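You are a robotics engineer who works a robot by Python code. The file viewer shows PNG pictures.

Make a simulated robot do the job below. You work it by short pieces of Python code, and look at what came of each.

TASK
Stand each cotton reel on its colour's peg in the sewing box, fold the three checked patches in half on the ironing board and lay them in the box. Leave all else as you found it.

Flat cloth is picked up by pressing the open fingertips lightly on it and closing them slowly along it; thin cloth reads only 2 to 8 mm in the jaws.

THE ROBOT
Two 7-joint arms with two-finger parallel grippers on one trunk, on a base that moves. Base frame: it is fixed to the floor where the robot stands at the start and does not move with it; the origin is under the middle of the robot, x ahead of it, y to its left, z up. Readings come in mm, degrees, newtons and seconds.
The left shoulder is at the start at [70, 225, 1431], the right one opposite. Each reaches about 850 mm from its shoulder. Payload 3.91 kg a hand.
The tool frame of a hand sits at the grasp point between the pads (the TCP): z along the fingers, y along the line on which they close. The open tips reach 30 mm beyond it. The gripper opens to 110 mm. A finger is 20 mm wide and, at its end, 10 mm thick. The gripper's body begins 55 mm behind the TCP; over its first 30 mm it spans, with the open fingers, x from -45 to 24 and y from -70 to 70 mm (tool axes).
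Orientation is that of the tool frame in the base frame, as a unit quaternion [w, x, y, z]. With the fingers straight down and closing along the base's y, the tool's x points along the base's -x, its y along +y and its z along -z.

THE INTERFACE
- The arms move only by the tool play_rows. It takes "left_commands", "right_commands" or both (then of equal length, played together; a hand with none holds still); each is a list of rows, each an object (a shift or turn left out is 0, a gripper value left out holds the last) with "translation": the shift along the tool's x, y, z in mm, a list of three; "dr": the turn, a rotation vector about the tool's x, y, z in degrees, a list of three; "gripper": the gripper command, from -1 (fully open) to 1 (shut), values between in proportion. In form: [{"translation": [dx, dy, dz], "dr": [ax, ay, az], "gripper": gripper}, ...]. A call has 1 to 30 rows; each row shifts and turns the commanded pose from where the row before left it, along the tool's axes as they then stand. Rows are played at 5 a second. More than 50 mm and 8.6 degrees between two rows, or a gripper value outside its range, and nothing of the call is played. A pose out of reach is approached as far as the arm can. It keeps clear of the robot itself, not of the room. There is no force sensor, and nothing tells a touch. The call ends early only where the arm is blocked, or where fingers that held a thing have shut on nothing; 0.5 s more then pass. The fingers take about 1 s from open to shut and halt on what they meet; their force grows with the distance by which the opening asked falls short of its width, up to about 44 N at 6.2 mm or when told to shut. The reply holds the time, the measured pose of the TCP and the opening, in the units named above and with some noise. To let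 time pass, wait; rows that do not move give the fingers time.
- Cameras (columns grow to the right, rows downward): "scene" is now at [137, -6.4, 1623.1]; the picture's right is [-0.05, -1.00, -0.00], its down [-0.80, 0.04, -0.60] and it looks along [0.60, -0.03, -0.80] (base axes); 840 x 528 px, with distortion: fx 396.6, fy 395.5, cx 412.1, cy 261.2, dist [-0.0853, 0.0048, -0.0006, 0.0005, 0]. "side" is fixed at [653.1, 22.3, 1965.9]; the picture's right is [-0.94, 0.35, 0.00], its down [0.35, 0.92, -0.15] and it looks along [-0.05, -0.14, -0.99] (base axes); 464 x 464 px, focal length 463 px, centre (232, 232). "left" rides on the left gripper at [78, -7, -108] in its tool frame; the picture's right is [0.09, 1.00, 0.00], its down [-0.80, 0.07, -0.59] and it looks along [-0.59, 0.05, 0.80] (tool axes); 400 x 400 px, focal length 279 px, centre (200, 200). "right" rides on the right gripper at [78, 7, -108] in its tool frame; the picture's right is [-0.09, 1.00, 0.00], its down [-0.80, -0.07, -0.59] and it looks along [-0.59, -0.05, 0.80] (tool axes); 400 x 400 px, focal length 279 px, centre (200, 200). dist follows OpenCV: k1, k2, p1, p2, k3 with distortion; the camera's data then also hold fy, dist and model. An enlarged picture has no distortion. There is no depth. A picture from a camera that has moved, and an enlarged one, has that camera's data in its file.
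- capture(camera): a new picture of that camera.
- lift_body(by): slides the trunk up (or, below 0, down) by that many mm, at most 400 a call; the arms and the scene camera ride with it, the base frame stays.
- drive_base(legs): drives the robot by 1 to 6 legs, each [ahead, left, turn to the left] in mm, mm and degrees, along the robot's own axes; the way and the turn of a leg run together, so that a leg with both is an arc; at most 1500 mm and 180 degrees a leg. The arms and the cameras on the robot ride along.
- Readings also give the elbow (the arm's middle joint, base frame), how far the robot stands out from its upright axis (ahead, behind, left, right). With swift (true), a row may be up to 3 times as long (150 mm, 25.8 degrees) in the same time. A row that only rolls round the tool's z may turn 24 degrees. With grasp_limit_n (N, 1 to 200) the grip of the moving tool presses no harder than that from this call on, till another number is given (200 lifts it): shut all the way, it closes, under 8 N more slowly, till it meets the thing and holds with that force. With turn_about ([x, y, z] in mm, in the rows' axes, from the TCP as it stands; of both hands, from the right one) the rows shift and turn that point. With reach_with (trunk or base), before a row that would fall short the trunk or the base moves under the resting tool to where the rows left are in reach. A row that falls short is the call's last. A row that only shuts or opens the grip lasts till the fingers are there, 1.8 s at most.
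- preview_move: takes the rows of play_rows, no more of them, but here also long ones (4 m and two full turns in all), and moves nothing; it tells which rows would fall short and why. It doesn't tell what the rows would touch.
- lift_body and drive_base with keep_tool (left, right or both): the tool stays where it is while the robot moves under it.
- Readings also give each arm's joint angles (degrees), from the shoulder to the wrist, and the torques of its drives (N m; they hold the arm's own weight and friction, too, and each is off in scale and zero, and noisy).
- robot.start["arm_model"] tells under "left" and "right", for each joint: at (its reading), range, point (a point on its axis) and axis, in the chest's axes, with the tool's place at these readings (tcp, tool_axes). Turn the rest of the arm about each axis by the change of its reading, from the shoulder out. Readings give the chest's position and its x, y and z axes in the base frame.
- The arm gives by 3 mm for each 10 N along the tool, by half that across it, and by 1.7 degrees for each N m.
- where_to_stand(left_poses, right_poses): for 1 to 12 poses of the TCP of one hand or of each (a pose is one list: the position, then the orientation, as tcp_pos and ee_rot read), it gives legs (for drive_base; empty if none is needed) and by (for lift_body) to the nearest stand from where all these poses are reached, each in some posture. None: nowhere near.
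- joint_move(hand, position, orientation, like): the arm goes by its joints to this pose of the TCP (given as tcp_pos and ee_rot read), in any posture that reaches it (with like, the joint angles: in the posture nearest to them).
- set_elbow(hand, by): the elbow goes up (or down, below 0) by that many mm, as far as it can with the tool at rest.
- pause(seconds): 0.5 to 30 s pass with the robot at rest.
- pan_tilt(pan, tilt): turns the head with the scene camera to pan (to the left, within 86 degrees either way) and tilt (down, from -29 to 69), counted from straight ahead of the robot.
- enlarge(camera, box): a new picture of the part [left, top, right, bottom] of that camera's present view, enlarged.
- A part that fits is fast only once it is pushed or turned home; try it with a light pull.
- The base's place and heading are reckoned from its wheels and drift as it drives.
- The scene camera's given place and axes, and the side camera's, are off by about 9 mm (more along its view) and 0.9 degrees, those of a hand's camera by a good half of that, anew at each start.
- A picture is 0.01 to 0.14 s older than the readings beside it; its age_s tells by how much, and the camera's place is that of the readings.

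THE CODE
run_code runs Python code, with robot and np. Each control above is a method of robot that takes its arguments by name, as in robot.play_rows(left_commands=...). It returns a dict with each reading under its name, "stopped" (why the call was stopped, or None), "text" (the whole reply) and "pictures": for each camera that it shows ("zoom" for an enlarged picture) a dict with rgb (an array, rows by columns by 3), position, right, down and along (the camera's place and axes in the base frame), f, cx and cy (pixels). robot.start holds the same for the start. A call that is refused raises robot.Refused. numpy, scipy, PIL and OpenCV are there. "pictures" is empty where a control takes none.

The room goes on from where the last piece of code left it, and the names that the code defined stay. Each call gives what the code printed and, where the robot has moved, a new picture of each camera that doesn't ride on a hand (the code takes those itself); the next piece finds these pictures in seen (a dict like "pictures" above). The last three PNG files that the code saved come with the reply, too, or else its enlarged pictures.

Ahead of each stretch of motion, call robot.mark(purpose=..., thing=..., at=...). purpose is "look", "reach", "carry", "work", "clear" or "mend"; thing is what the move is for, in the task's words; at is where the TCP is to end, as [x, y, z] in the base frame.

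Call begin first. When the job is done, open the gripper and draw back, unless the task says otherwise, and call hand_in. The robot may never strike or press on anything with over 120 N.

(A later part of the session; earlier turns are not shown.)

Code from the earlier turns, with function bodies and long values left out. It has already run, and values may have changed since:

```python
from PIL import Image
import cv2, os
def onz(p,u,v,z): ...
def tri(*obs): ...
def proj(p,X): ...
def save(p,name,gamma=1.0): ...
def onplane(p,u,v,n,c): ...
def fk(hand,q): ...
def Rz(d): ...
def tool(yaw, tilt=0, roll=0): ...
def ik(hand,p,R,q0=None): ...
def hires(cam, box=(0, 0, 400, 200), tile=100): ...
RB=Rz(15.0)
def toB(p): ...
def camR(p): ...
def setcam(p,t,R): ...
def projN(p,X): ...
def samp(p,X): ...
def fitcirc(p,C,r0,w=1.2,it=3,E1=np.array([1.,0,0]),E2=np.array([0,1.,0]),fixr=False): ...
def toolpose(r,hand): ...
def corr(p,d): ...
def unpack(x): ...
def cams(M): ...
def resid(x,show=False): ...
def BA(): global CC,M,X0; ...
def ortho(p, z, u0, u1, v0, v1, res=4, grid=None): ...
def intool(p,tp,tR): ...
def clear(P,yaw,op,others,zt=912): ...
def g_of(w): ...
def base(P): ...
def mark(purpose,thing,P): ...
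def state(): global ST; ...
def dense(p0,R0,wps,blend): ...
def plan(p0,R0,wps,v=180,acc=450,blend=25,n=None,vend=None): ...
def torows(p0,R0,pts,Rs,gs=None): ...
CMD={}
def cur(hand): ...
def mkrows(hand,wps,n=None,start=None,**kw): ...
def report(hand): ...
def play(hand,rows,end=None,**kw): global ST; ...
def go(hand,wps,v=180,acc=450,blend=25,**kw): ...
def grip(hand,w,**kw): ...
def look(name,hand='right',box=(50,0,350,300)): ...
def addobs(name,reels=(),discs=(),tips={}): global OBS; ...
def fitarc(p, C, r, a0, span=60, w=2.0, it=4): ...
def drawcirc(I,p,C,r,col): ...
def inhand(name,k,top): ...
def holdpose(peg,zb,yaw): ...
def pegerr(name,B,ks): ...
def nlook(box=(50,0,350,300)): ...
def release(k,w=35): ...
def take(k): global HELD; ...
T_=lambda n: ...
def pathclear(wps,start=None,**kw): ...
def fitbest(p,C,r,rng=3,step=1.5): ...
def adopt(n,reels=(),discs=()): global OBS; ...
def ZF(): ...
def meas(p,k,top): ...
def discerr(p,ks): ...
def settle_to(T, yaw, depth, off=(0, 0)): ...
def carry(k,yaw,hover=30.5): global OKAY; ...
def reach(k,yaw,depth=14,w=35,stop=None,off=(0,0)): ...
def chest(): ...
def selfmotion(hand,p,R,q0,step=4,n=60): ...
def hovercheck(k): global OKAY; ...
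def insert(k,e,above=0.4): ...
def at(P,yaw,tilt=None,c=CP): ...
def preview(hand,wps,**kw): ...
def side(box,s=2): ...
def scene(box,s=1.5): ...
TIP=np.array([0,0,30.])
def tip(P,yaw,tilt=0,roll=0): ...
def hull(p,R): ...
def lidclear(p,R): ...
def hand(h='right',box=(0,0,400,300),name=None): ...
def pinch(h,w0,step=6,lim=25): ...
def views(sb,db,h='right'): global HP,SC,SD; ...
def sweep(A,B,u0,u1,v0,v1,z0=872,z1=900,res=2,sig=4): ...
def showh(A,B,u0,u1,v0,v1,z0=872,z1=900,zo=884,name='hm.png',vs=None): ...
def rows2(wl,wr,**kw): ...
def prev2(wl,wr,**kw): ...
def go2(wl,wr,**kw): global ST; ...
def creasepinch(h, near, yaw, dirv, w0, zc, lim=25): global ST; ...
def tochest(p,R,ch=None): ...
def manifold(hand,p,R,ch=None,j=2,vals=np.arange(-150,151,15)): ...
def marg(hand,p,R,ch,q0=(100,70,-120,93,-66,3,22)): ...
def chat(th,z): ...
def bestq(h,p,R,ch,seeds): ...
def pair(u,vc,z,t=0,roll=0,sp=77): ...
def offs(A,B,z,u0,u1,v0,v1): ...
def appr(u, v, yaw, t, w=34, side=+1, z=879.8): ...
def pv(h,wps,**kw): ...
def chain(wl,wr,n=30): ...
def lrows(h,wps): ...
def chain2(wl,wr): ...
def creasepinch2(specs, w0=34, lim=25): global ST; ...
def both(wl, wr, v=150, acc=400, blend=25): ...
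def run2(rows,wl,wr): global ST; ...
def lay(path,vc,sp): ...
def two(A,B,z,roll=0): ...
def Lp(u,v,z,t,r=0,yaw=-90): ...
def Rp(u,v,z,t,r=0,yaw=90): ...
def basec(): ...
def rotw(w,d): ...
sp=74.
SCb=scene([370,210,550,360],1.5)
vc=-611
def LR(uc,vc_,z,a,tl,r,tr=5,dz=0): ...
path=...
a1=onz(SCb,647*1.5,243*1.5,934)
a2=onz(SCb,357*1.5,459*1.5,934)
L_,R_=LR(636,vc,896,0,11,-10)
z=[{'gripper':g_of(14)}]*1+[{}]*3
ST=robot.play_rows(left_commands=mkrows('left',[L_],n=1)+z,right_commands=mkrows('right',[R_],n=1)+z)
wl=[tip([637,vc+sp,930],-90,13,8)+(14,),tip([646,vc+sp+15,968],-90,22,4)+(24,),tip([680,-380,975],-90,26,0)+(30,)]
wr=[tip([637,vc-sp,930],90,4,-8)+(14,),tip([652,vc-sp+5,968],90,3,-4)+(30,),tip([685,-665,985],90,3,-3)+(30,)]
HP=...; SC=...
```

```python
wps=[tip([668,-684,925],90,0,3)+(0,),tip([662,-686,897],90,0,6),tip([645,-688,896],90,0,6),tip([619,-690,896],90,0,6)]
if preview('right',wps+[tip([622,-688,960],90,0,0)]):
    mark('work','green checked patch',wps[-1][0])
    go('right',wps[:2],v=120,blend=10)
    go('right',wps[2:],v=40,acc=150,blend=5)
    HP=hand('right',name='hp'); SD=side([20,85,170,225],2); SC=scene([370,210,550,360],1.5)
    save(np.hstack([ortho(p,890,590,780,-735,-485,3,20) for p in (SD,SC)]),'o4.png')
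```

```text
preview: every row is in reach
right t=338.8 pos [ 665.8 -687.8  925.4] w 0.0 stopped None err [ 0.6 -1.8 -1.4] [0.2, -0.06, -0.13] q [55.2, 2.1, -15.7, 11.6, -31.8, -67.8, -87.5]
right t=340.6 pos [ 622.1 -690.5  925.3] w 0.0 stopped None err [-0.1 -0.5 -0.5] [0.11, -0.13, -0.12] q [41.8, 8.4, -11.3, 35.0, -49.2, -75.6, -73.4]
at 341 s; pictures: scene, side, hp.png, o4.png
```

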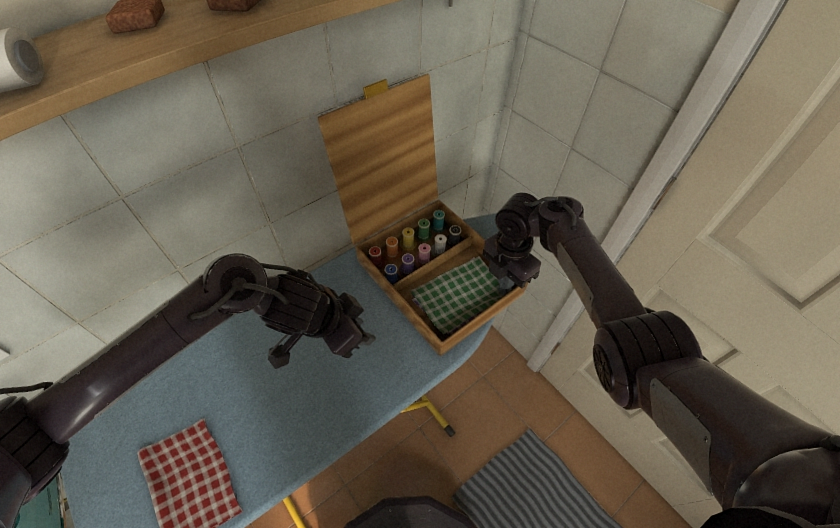

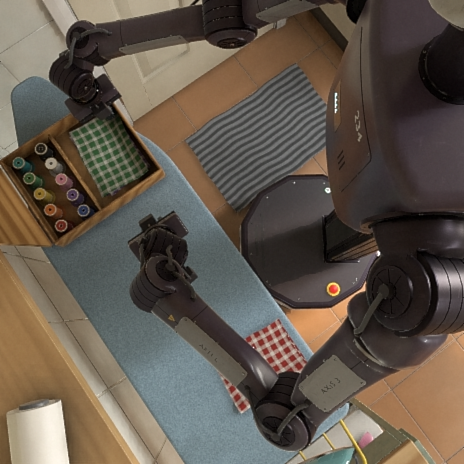

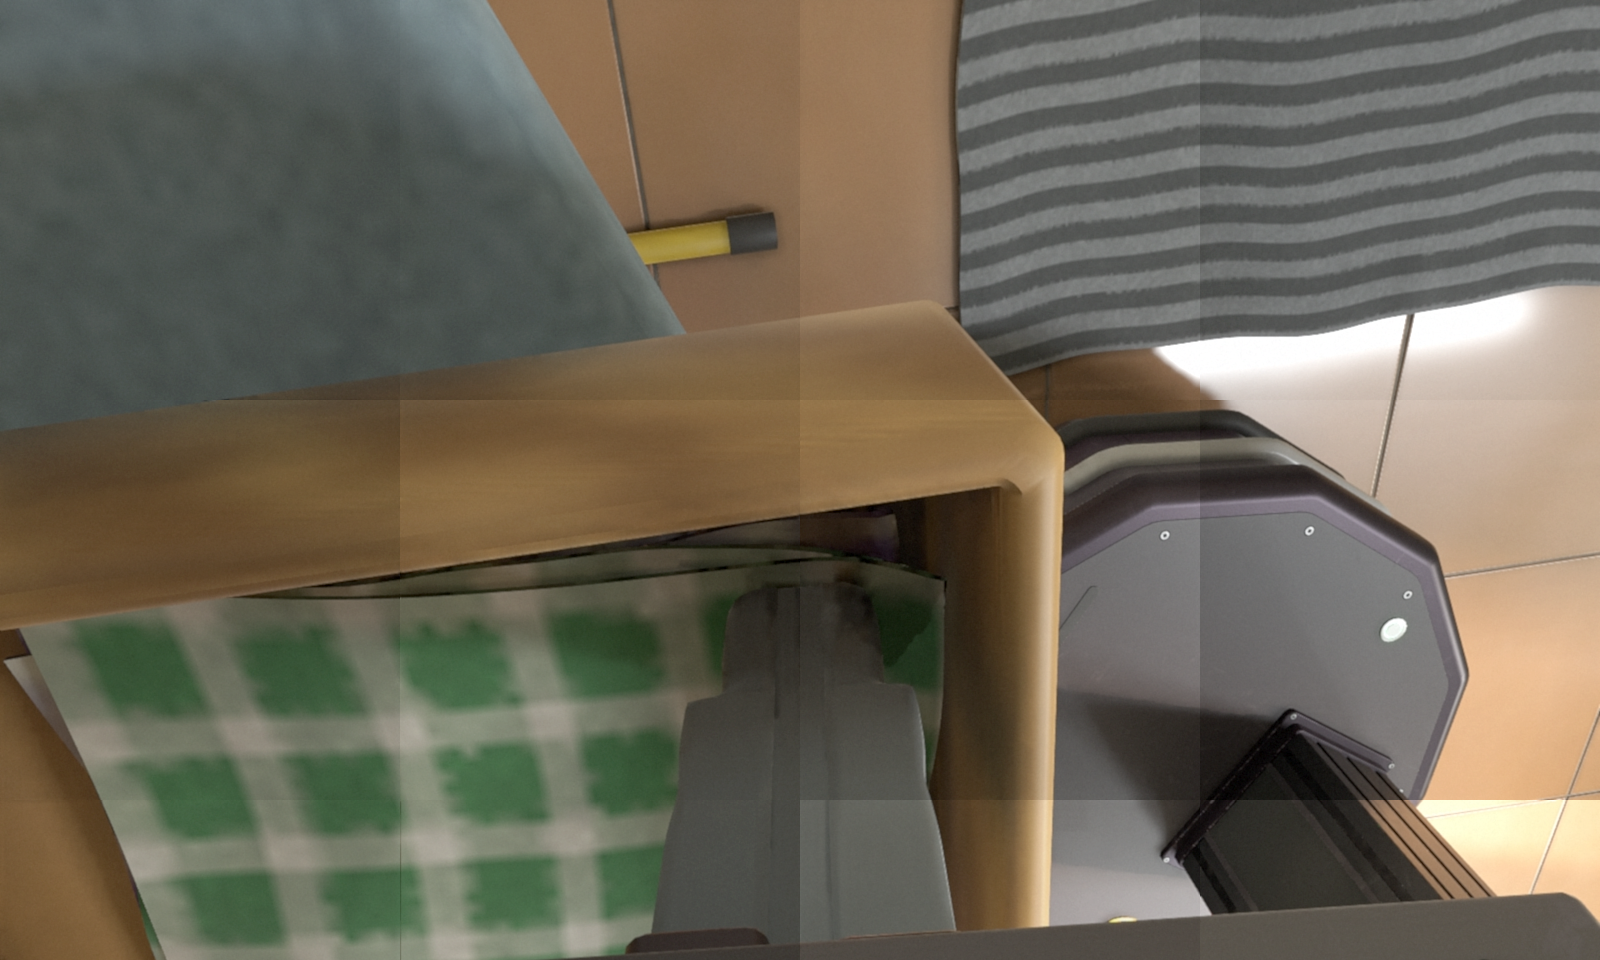

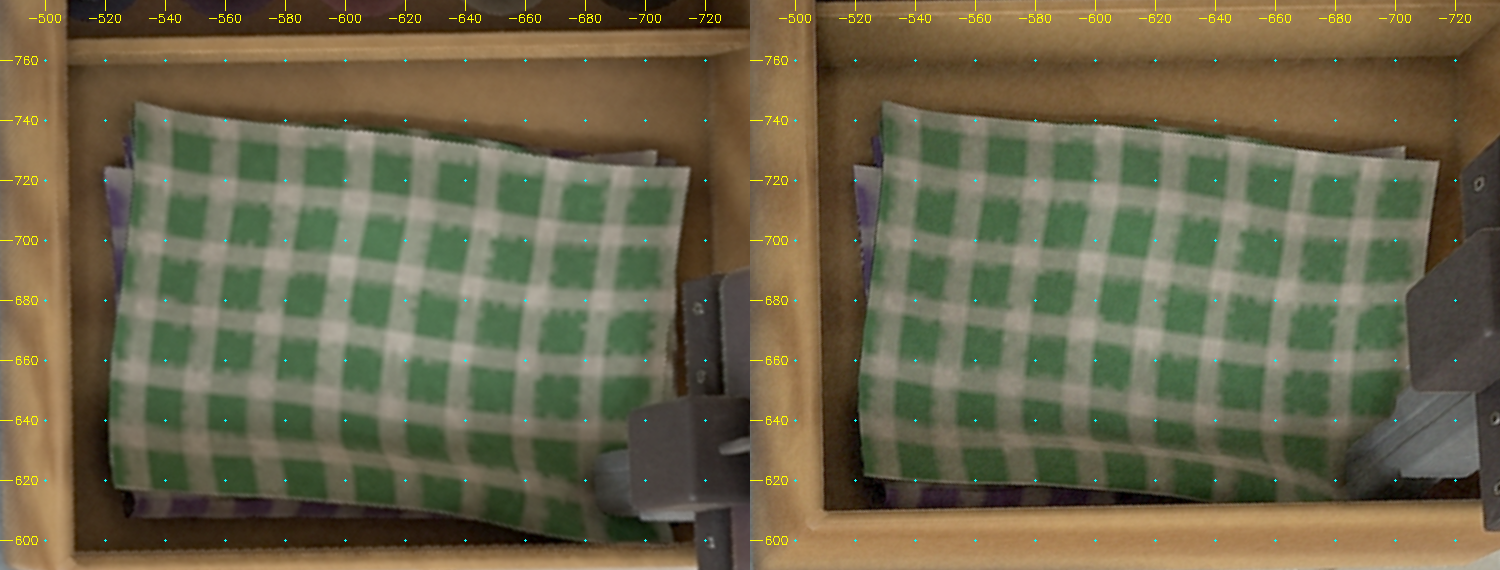

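```python
S0=corr(toB(robot.capture(camera='side')['pictures']['side']),M['cam']['side'])
C1=scene([0,0,420,264],1); save(C1,'c1.png',0.8)
for z in (1350,1400,1450,1500): print(z,onz(S0,0,232,z),onz(S0,160,463,z))
b0,h0=basec(); print(h0)
for TH in (15,25,35,45):
  D=TH-h0
  for tR,tL in ((5,10),(5,18)):
    def LRr(vv,z,tl,tr=tR): return rotw(tip([590,vv,z],0,tl),-D),rotw(tip([738,vv,z],180,tr),-D)
    seq=[LRr(66,965,tL+8),LRr(66,905,tL),LRr(66,882,tL),LRr(45,935,tL+3),LRr(30,1030,tL+12)]
    wl=[Lp(680,-370,975,26)]+[s[0] for s in seq]; wr=[tip([625,-685,975],90,0,0)]+[s[1] for s in seq]
    W=[LR(*q) for q in [(720,-490,1064,12,27,-10),(768,vc+10,1056,1,26,-20),(780,vc,1040,0,25,-22),(690,vc,978,0,18,-14),(633,vc,899,0,11,-10)]]
    wl+=[w[0] for w in W]; wr+=[w[1] for w in W]
    print(TH,tR,tL,robot.preview_move(left_commands=lrows('left',wl),right_commands=lrows('right',wr))['text'][:330])
```

```text
1350 [ 838.5 -406.6 1350. ] [ 824.8  -35.1 1350. ]
1400 [ 822.2 -385.7 1400. ] [ 809.6  -44.  1400. ]
1450 [ 805.9 -364.7 1450. ] [ 794.3  -52.8 1450. ]
1500 [ 789.6 -343.8 1500. ] [ 779.1  -61.6 1500. ]
-34.0
15 5 10 right hand would fall short: row 2, 3, 4, 5, 6, 7 (row 2: the arm would meet the robot's body; short by 36.0 mm and 4.0 degrees; another posture of the arm reaches the last pose; with reach_with the robot looks for a place from which the rows are in reach)
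15 5 18 right hand would fall short: row 2, 3, 4, 5, 6, 7 (row 2: the arm would meet the robot's body; short by 36.0 mm and 4.0 degrees; another posture of the arm reaches the last pose; with reach_with the robot looks for a place from which the rows are in reach)
25 5 10 every row is in reach
25 5 18 every row is in reach
35 5 10 right hand would fall short: row 7 (row 7: the arm would meet the robot's body; short by 27.0 mm and 3.0 degrees; another posture of the arm reaches the last pose; with reach_with the robot looks for a place from which the rows are in reach)
35 5 18 right hand would fall short: row 7 (row 7: the arm would meet the robot's body; short by 27.0 mm and 3.0 degrees; another posture of the arm reaches the last pose; with reach_with the robot looks for a place from which the rows are in reach)
45 5 10 every row is in reach
45 5 18 every row is in reach
at 341 s; pictures: scene, side, c1.png
```

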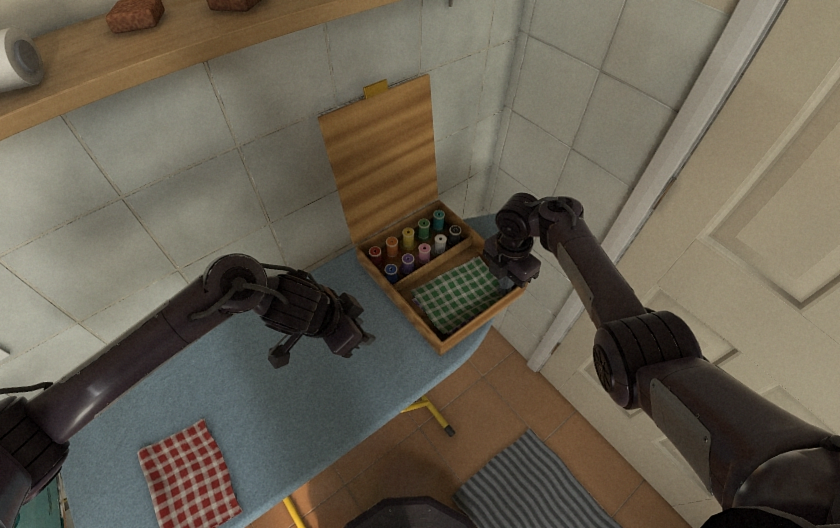

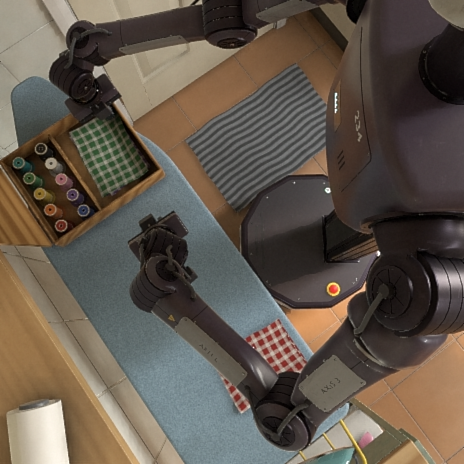

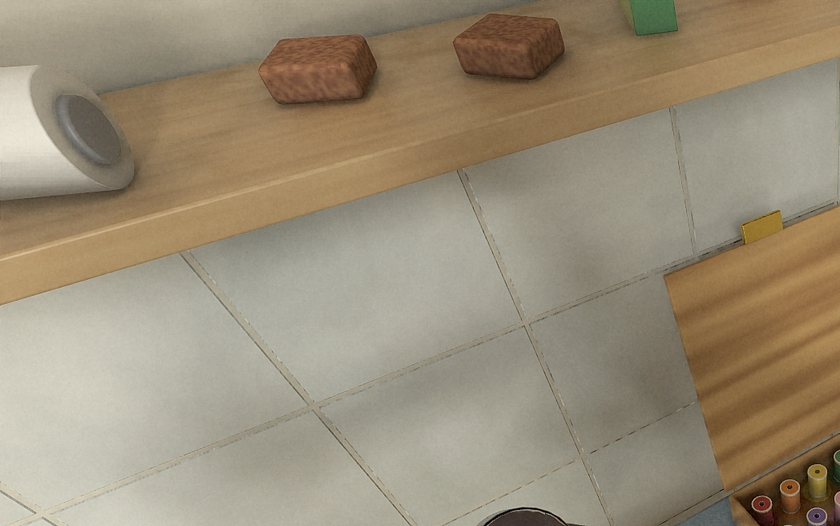

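```python
for z in (1450,1500,1525,1550,1575): print(z,onz(C1,0,255,z).round(),onz(C1,400,140,z).round(),'bottom',onz(C1,0,303,z).round(),'side',onz(S0,0,232,z).round(),onz(S0,160,463,z).round())
SCr=scene([110,400,270,528],1.5); save(ortho(SCr,881,550,790,-80,100,4,20),'o7.png')
```

```text
1450 [ 818. -122. 1450.] [ 827. -300. 1450.] bottom [ 774. -122. 1450.] side [ 806. -365. 1450.] [ 794.  -53. 1450.]
1500 [ 689. -162. 1500.] [ 696. -288. 1500.] bottom [ 658. -161. 1500.] side [ 790. -344. 1500.] [ 779.  -62. 1500.]
1525 [ 625. -181. 1525.] [ 630. -282. 1525.] bottom [ 600. -181. 1525.] side [ 781. -333. 1525.] [ 772.  -66. 1525.]
1550 [ 560. -201. 1550.] [ 564. -275. 1550.] bottom [ 542. -201. 1550.] side [ 773. -323. 1550.] [ 764.  -70. 1550.]
1575 [ 496. -221. 1575.] [ 499. -269. 1575.] bottom [ 484. -221. 1575.] side [ 765. -312. 1575.] [ 756.  -75. 1575.]
at 341 s; pictures: o7.png
```

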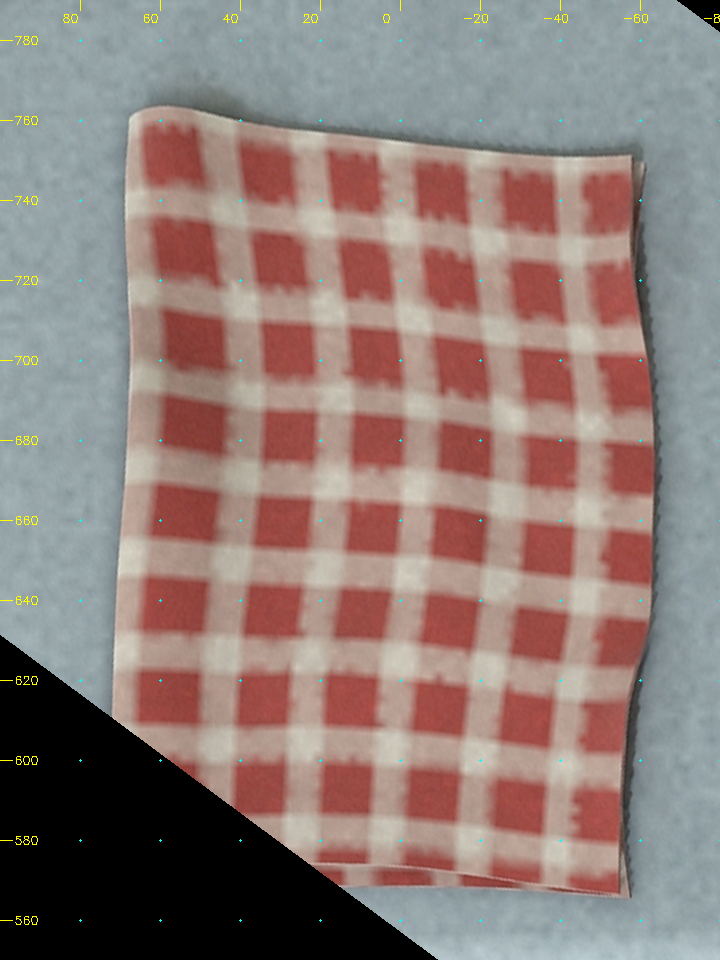

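```python
def elbows(h,p,R,ch):
    out=[]
    for mar,q in manifold(h,p,R,ch,vals=np.arange(-140,141,20)):
        if mar>0:
            pts=fk(h,q)[2]; e=ch[0]+ch[1]@pts[3]; out.append((int(q[2]),e.round().astype(int).tolist()))
    return out
cc=chest()[0]; print(cc, RB.T@np.array(ST['right_elbow']), (chest()[0]+chest()[1]@fk('right',ST['right_joint angles'])[2][3]).round())
for TH in (25,30):
  for z in (1439,1370):
    ch=(np.array([cc[0],cc[1],z]),Rz(TH)); print('heading',TH,'chest',z)
    for nm,(p,R) in [('hover',tip([738,66,950],180,5)),('pinch',tip([738,66,881],180,5)),('lift',tip([720,20,1025],180,5))]:
        print('  ',nm,elbows('right',p,R,ch))
```

```text
[ 265.7 -177.6 1438.9] [ 348.  -551.9 1230. ] [ 350. -551. 1231.]
heading 25 chest 1439
   hover [(-140, [647, -160, 1400]), (-120, [646, -169, 1366]), (-100, [638, -172, 1341]), (-80, [633, -175, 1323]), (-60, [628, -183, 1305]), (-40, [618, -193, 1280]), (-20, [589, -203, 1241])]
   pinch [(-40, [602, -169, 1287]), (-20, [557, -204, 1218])]
   lift [(-140, [675, -206, 1498]), (-120, [696, -236, 1444]), (-100, [698, -253, 1389]), (-20, [499, -239, 1173]), (0, [488, -199, 1190])]
heading 25 chest 1370
   hover [(-140, [658, -171, 1397]), (-120, [670, -187, 1353]), (-100, [669, -195, 1313]), (-20, [523, -206, 1130]), (0, [545, -181, 1158])]
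   pinch [(-140, [647, -160, 1331]), (-120, [646, -169, 1297]), (-100, [638, -172, 1272]), (-80, [633, -175, 1254]), (-60, [628, -183, 1236]), (-40, [618, -193, 1211]), (-20, [589, -203, 1172])]
   lift [(-140, [662, -218, 1485]), (-120, [695, -246, 1428]), (-100, [705, -260, 1366])]
heading 30 chest 1439
   hover [(-140, [673, -158, 1417]), (-120, [679, -176, 1378]), (-100, [675, -187, 1344]), (-80, [665, -193, 1314]), (-60, [652, -197, 1289]), (-20, [523, -198, 1189])]
   pinch [(-140, [644, -146, 1345]), (-120, [634, -149, 1318]), (-100, [618, -143, 1304]), (-80, [618, -147, 1298]), (-60, [624, -167, 1283]), (-40, [617, -189, 1254]), (-20, [579, -207, 1211])]
   lift [(-140, [695, -204, 1504]), (-120, [717, -236, 1448]), (-100, [719, -255, 1392]), (-20, [508, -244, 1164]), (0, [483, -203, 1176])]
heading 30 chest 1370
   hover [(-140, [679, -169, 1409]), (-120, [695, -190, 1362]), (-100, [697, -202, 1317]), (-40, [575, -178, 1159]), (-20, [529, -207, 1118]), (0, [525, -181, 1131])]
   pinch [(-140, [673, -158, 1348]), (-120, [679, -176, 1309]), (-100, [675, -187, 1275]), (-80, [665, -193, 1245]), (-60, [652, -197, 1220]), (-20, [523, -198, 1120])]
   lift [(-140, [683, -218, 1489]), (-120, [714, -247, 1429]), (-100, [725, -262, 1368])]
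at 341 s; pictures: none, as the robot has not moved
```

```python
P0_=toB(robot.start['pictures']['scene']); I=P0_['rgb'].copy()
for (u,v) in [(200,350),(300,350),(200,450),(300,450),(400,350),(400,450)]:
    x,y=proj(P0_,np.array([u,v,0.])); print(u,v,round(x),round(y)); cv2.circle(I,(int(x),int(y)),4,(255,0,0),-1)
Image.fromarray(I).resize((1260,792)).save('st.png')
```

```text
200 350 297 558
300 350 292 527
200 450 269 567
300 450 264 535
400 350 288 497
400 450 261 505
at 341 s; pictures: st.png
```

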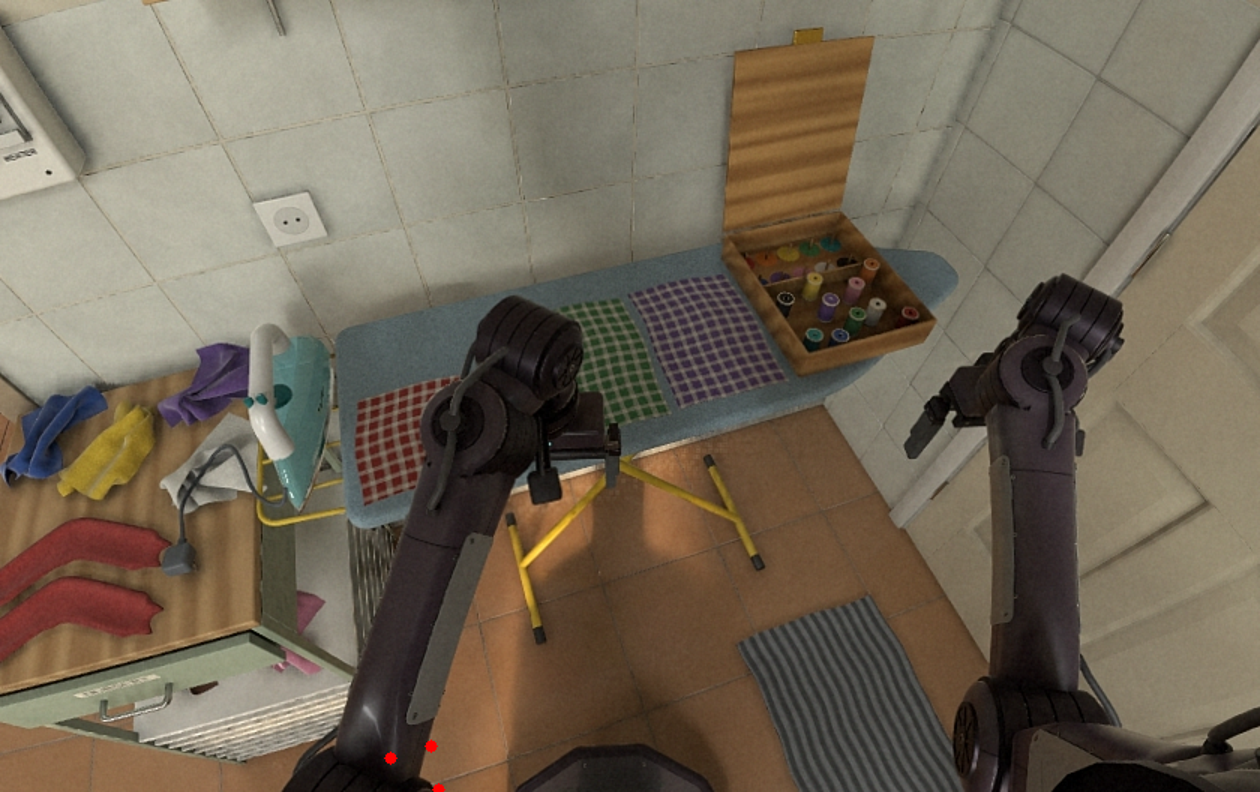

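```python
D=26-basec()[1]; tR,tL=5,10
wl=[rotw(tip([590,68,955],0,tL+8),-D)+(30,)]
wr=[tip([623,-689,935],90,0,4)+(0,),tip([640,-660,980],95,2,0)+(15,),rotw(tip([738,66,968],180,tR),-D)+(30,)]
if prev2(wl,wr):
    mark('reach','red checked patch',wr[-1][0])
    go2(wl,wr)
    print('elbows',RB.T@np.array(ST['right_elbow']),RB.T@np.array(ST['left_elbow']))
    e=RB.T@np.array(ST['right_elbow']); e2=basec()[0]+Rz(D)@(e-basec()[0]); print('right elbow after turn',e2)
    SC=scene([370,210,550,360],1.5); save(SC,'sc.png',0.8)
    if e2[0]<705 or e2[2]<1360:
        mark('reach','red checked patch',tip([738,66,968],180,tR)[0])
        ST=robot.drive_base(legs=[[0,0,float(D)]]); CMD.clear(); print(ST['stopped'],basec(),cur('left')[0],cur('right')[0])
        HL=hand('left',name='hl'); HP=hand('right',name='hp')
```

```text
preview: every row is in reach
left t=343.0 pos [ 631.3 -334.7  983. ] w 30.4 stopped None err [ 0.5 -0.3 -0.5] [0.03, 0.06, 0.01] q [22.1, 33.2, -52.2, 106.8, -65.5, -58.3, 95.7]
right t=343.0 pos [ 709.2 -473.7  998.5] w 30.0 stopped None err [0.2 0.1 0.6] [0.05, -0.36, -0.24] q [37.9, -12.5, -8.8, 47.6, -67.6, -90.9, -71.1]
elbows [ 393.4 -452.2 1221. ] [ 618.    38.4 1203. ]
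right elbow after turn [ 564.1 -196.5 1221. ]
None (array([ 260.6, -172.9,    0. ]), 27.5) [580.4  72.4 983. ] [739.4  73.2 998. ]
at 347 s; pictures: scene, side, sc.png, hl.png, hp.png
```

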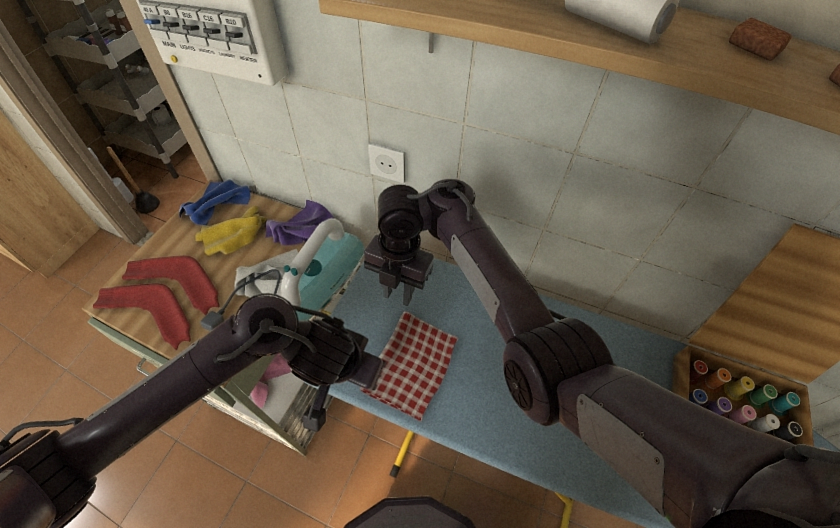

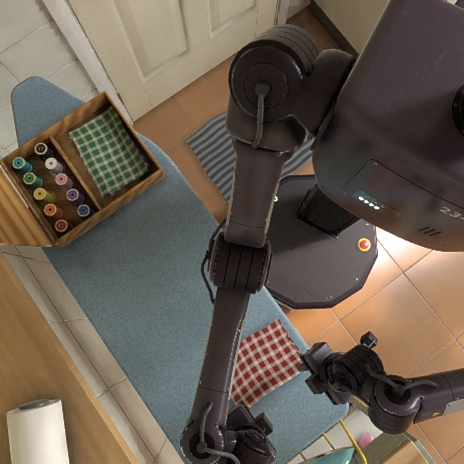

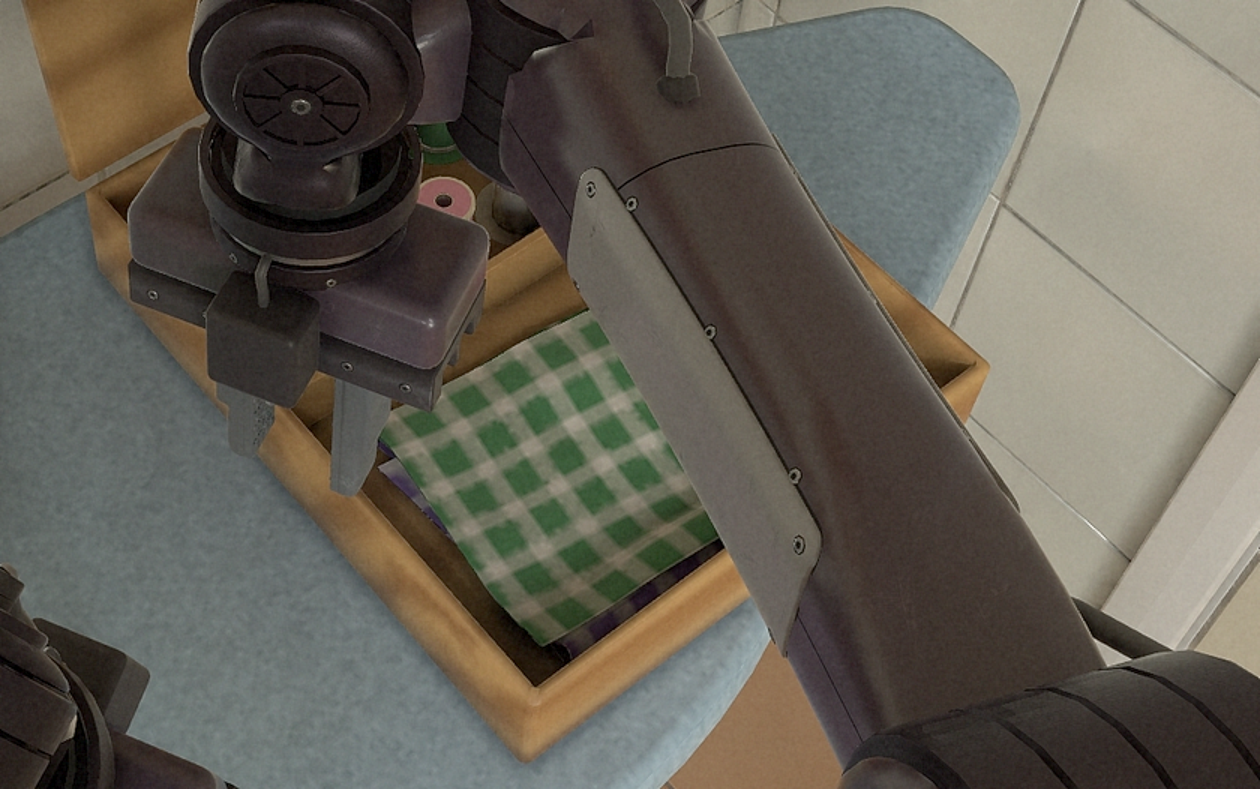

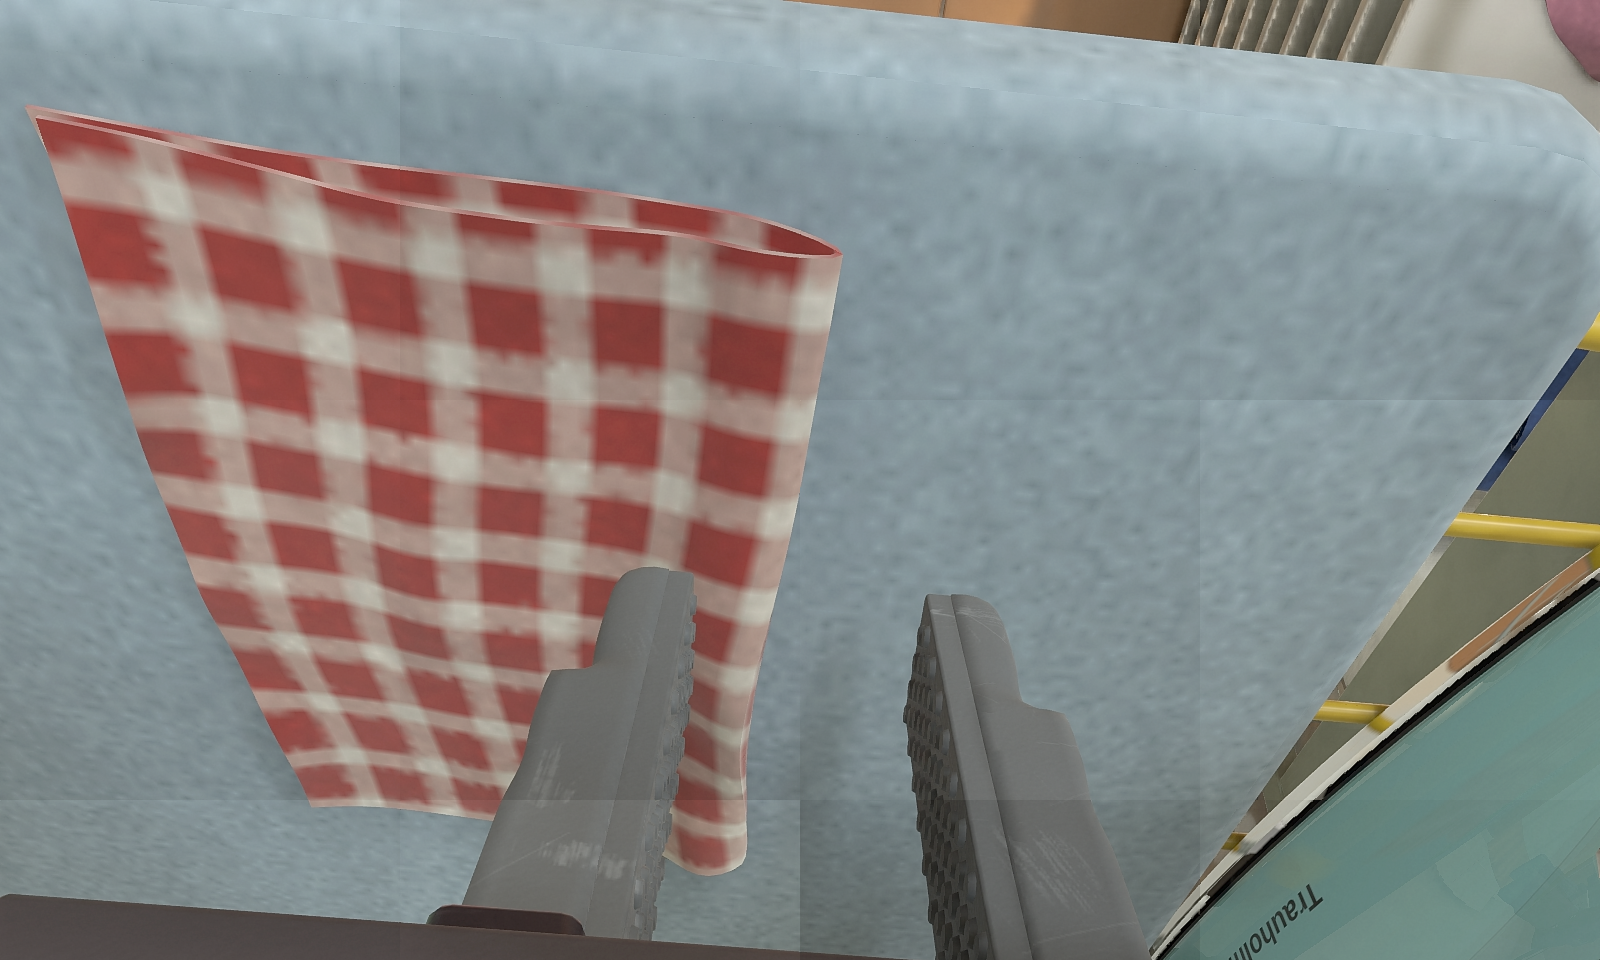

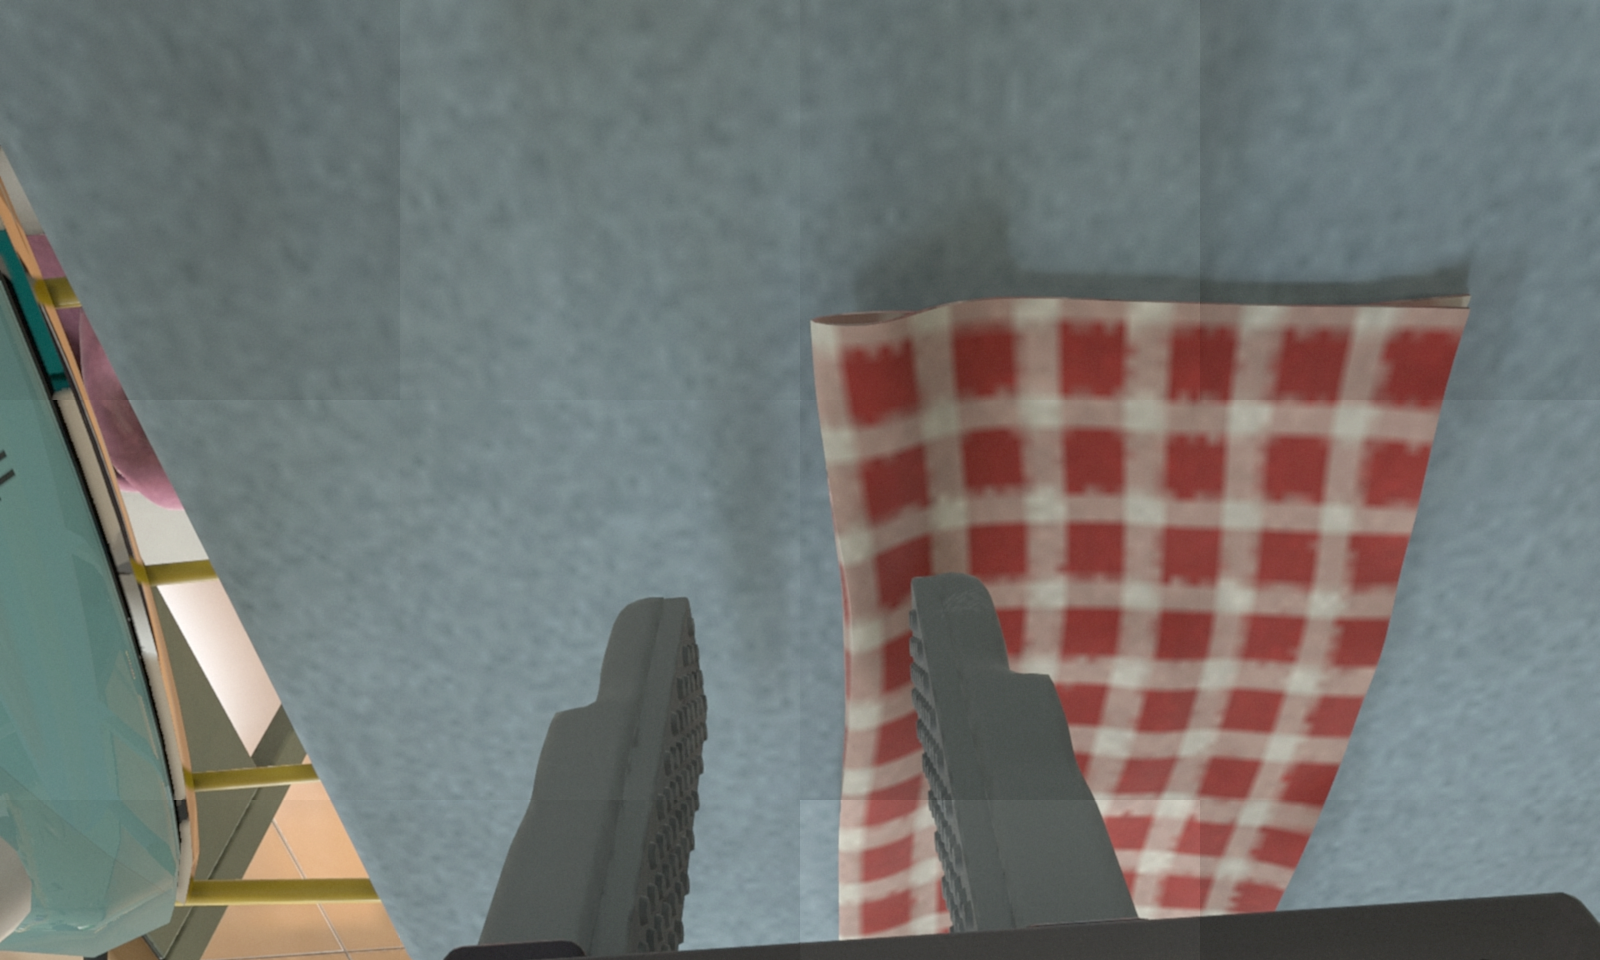

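```python
SC=scene([340,295,490,435],1.5); save(SC,'sc.png',0.8)
for z in (883,890):
    print(z,'R',[onz(HP,*q,z).round(1) for q in [(811,322),(824,445),(843,570)]]); print(z,'L',[onz(HL,*q,z).round(1) for q in [(842,255),(820,385),(793,545)]])
print(tri((HP,811,322),(HL,745,860)))
print('open corners',onz(HP,1469,297,881),onz(HL,27,105,881))
```

```text
883 R [array([754.1,  70.9, 883. ]), array([729.4,  69.8, 883. ]), array([699.9,  67.3, 883. ])]
883 L [array([569.1,  75.5, 883. ]), array([593.3,  74.7, 883. ]), array([631.4,  73.6, 883. ])]
890 R [array([756.4,  70.8, 890. ]), array([732.5,  69.8, 890. ]), array([704. ,  67.4, 890. ])]
890 L [array([565.4,  75. , 890. ]), array([588.7,  74.3, 890. ]), array([625.2,  73.2, 890. ])]
(array([754.1,  71.1, 883.1]), [0.23803688489927644, 0.23803688489930494])
open corners [748.6 -54.7 881. ] [561.7 -49.9 881. ]
at 347 s; pictures: sc.png
```

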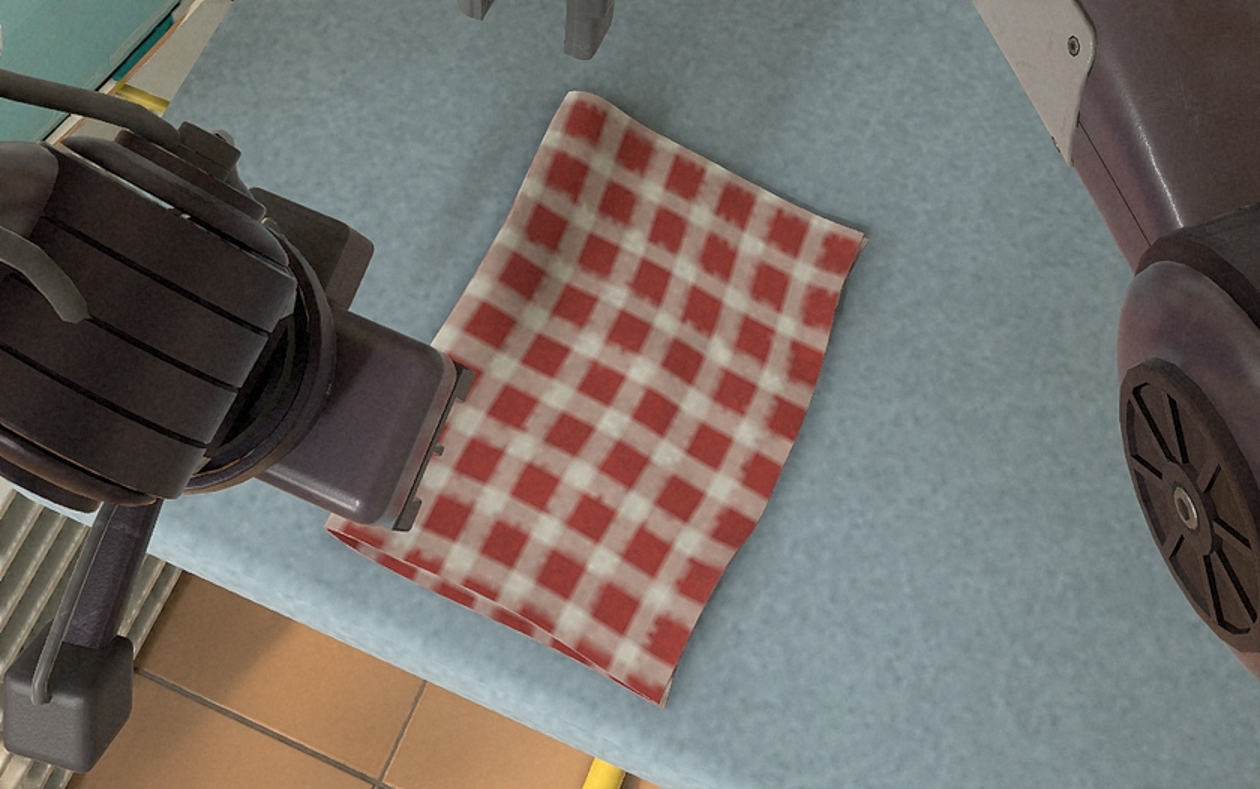

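```python
uL,uR=588,735; nL,nR=58.5,53.5; zL,zR=881.9,880.4
wl=[tip([uL,nL+15,908],0,tL),tip([uL,nL+15,893],0,tL)]; wr=[tip([uR,nR+15,912],180,tR),tip([uR,nR+15,892],180,tR)]
wl2=[tip([uL,nL+15,zL],0,tL)]; wr2=[tip([uR,nR+15,zR],180,tR)]
lift=([tip([uL,45,935],0,tL+3),tip([uL,20,1025],0,tL+12)],[tip([uR,42,935],180,tR),tip([uR,20,1025],180,tR)])
if prev2(wl+wl2+lift[0],wr+wr2+lift[1]):
    mark('reach','red checked patch',wr2[-1][0])
    r1=rows2(wl,wr,v=120)
    r2={h+'_commands':torows(a[-1][0],a[-1][1],[(a[-1][0]+3*b[0][0])/4,b[0][0]],[a[-1][1]]*2,[None]*2) for h,a,b in (('left',wl,wl2),('right',wr,wr2))}
    run2({k:r1[k]+r2[k] for k in r1},wl2,wr2)
    print([ (h,(toolpose(ST,h)[0]+toolpose(ST,h)[1]@TIP).round(1)) for h in ('left','right')])
    HL=hand('left',name='hl'); HP=hand('right',name='hp')
```

```text
preview: every row is in reach
  preview: every row is in reach
left t=348.7 pos [582.1  73.1 912.8] w 30.4 stopped None err [-0.7 -0.4  1.4] [-0.17, -0.27, -0.25] q [23.7, 28.0, -56.7, 90.9, -59.6, -54.8, 86.4]
right t=348.7 pos [737.9  68.3 912.1] w 30.0 stopped None err [ 0.3 -0.2  1.8] [0.04, -0.27, -0.06] q [42.1, -7.5, -29.0, 32.0, -51.7, -67.2, -77.3]
[('left', array([587.4,  73. , 883.3])), ('right', array([735.5,  68.4, 882.2]))]
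at 349 s; pictures: scene, side, hl.png, hp.png
```

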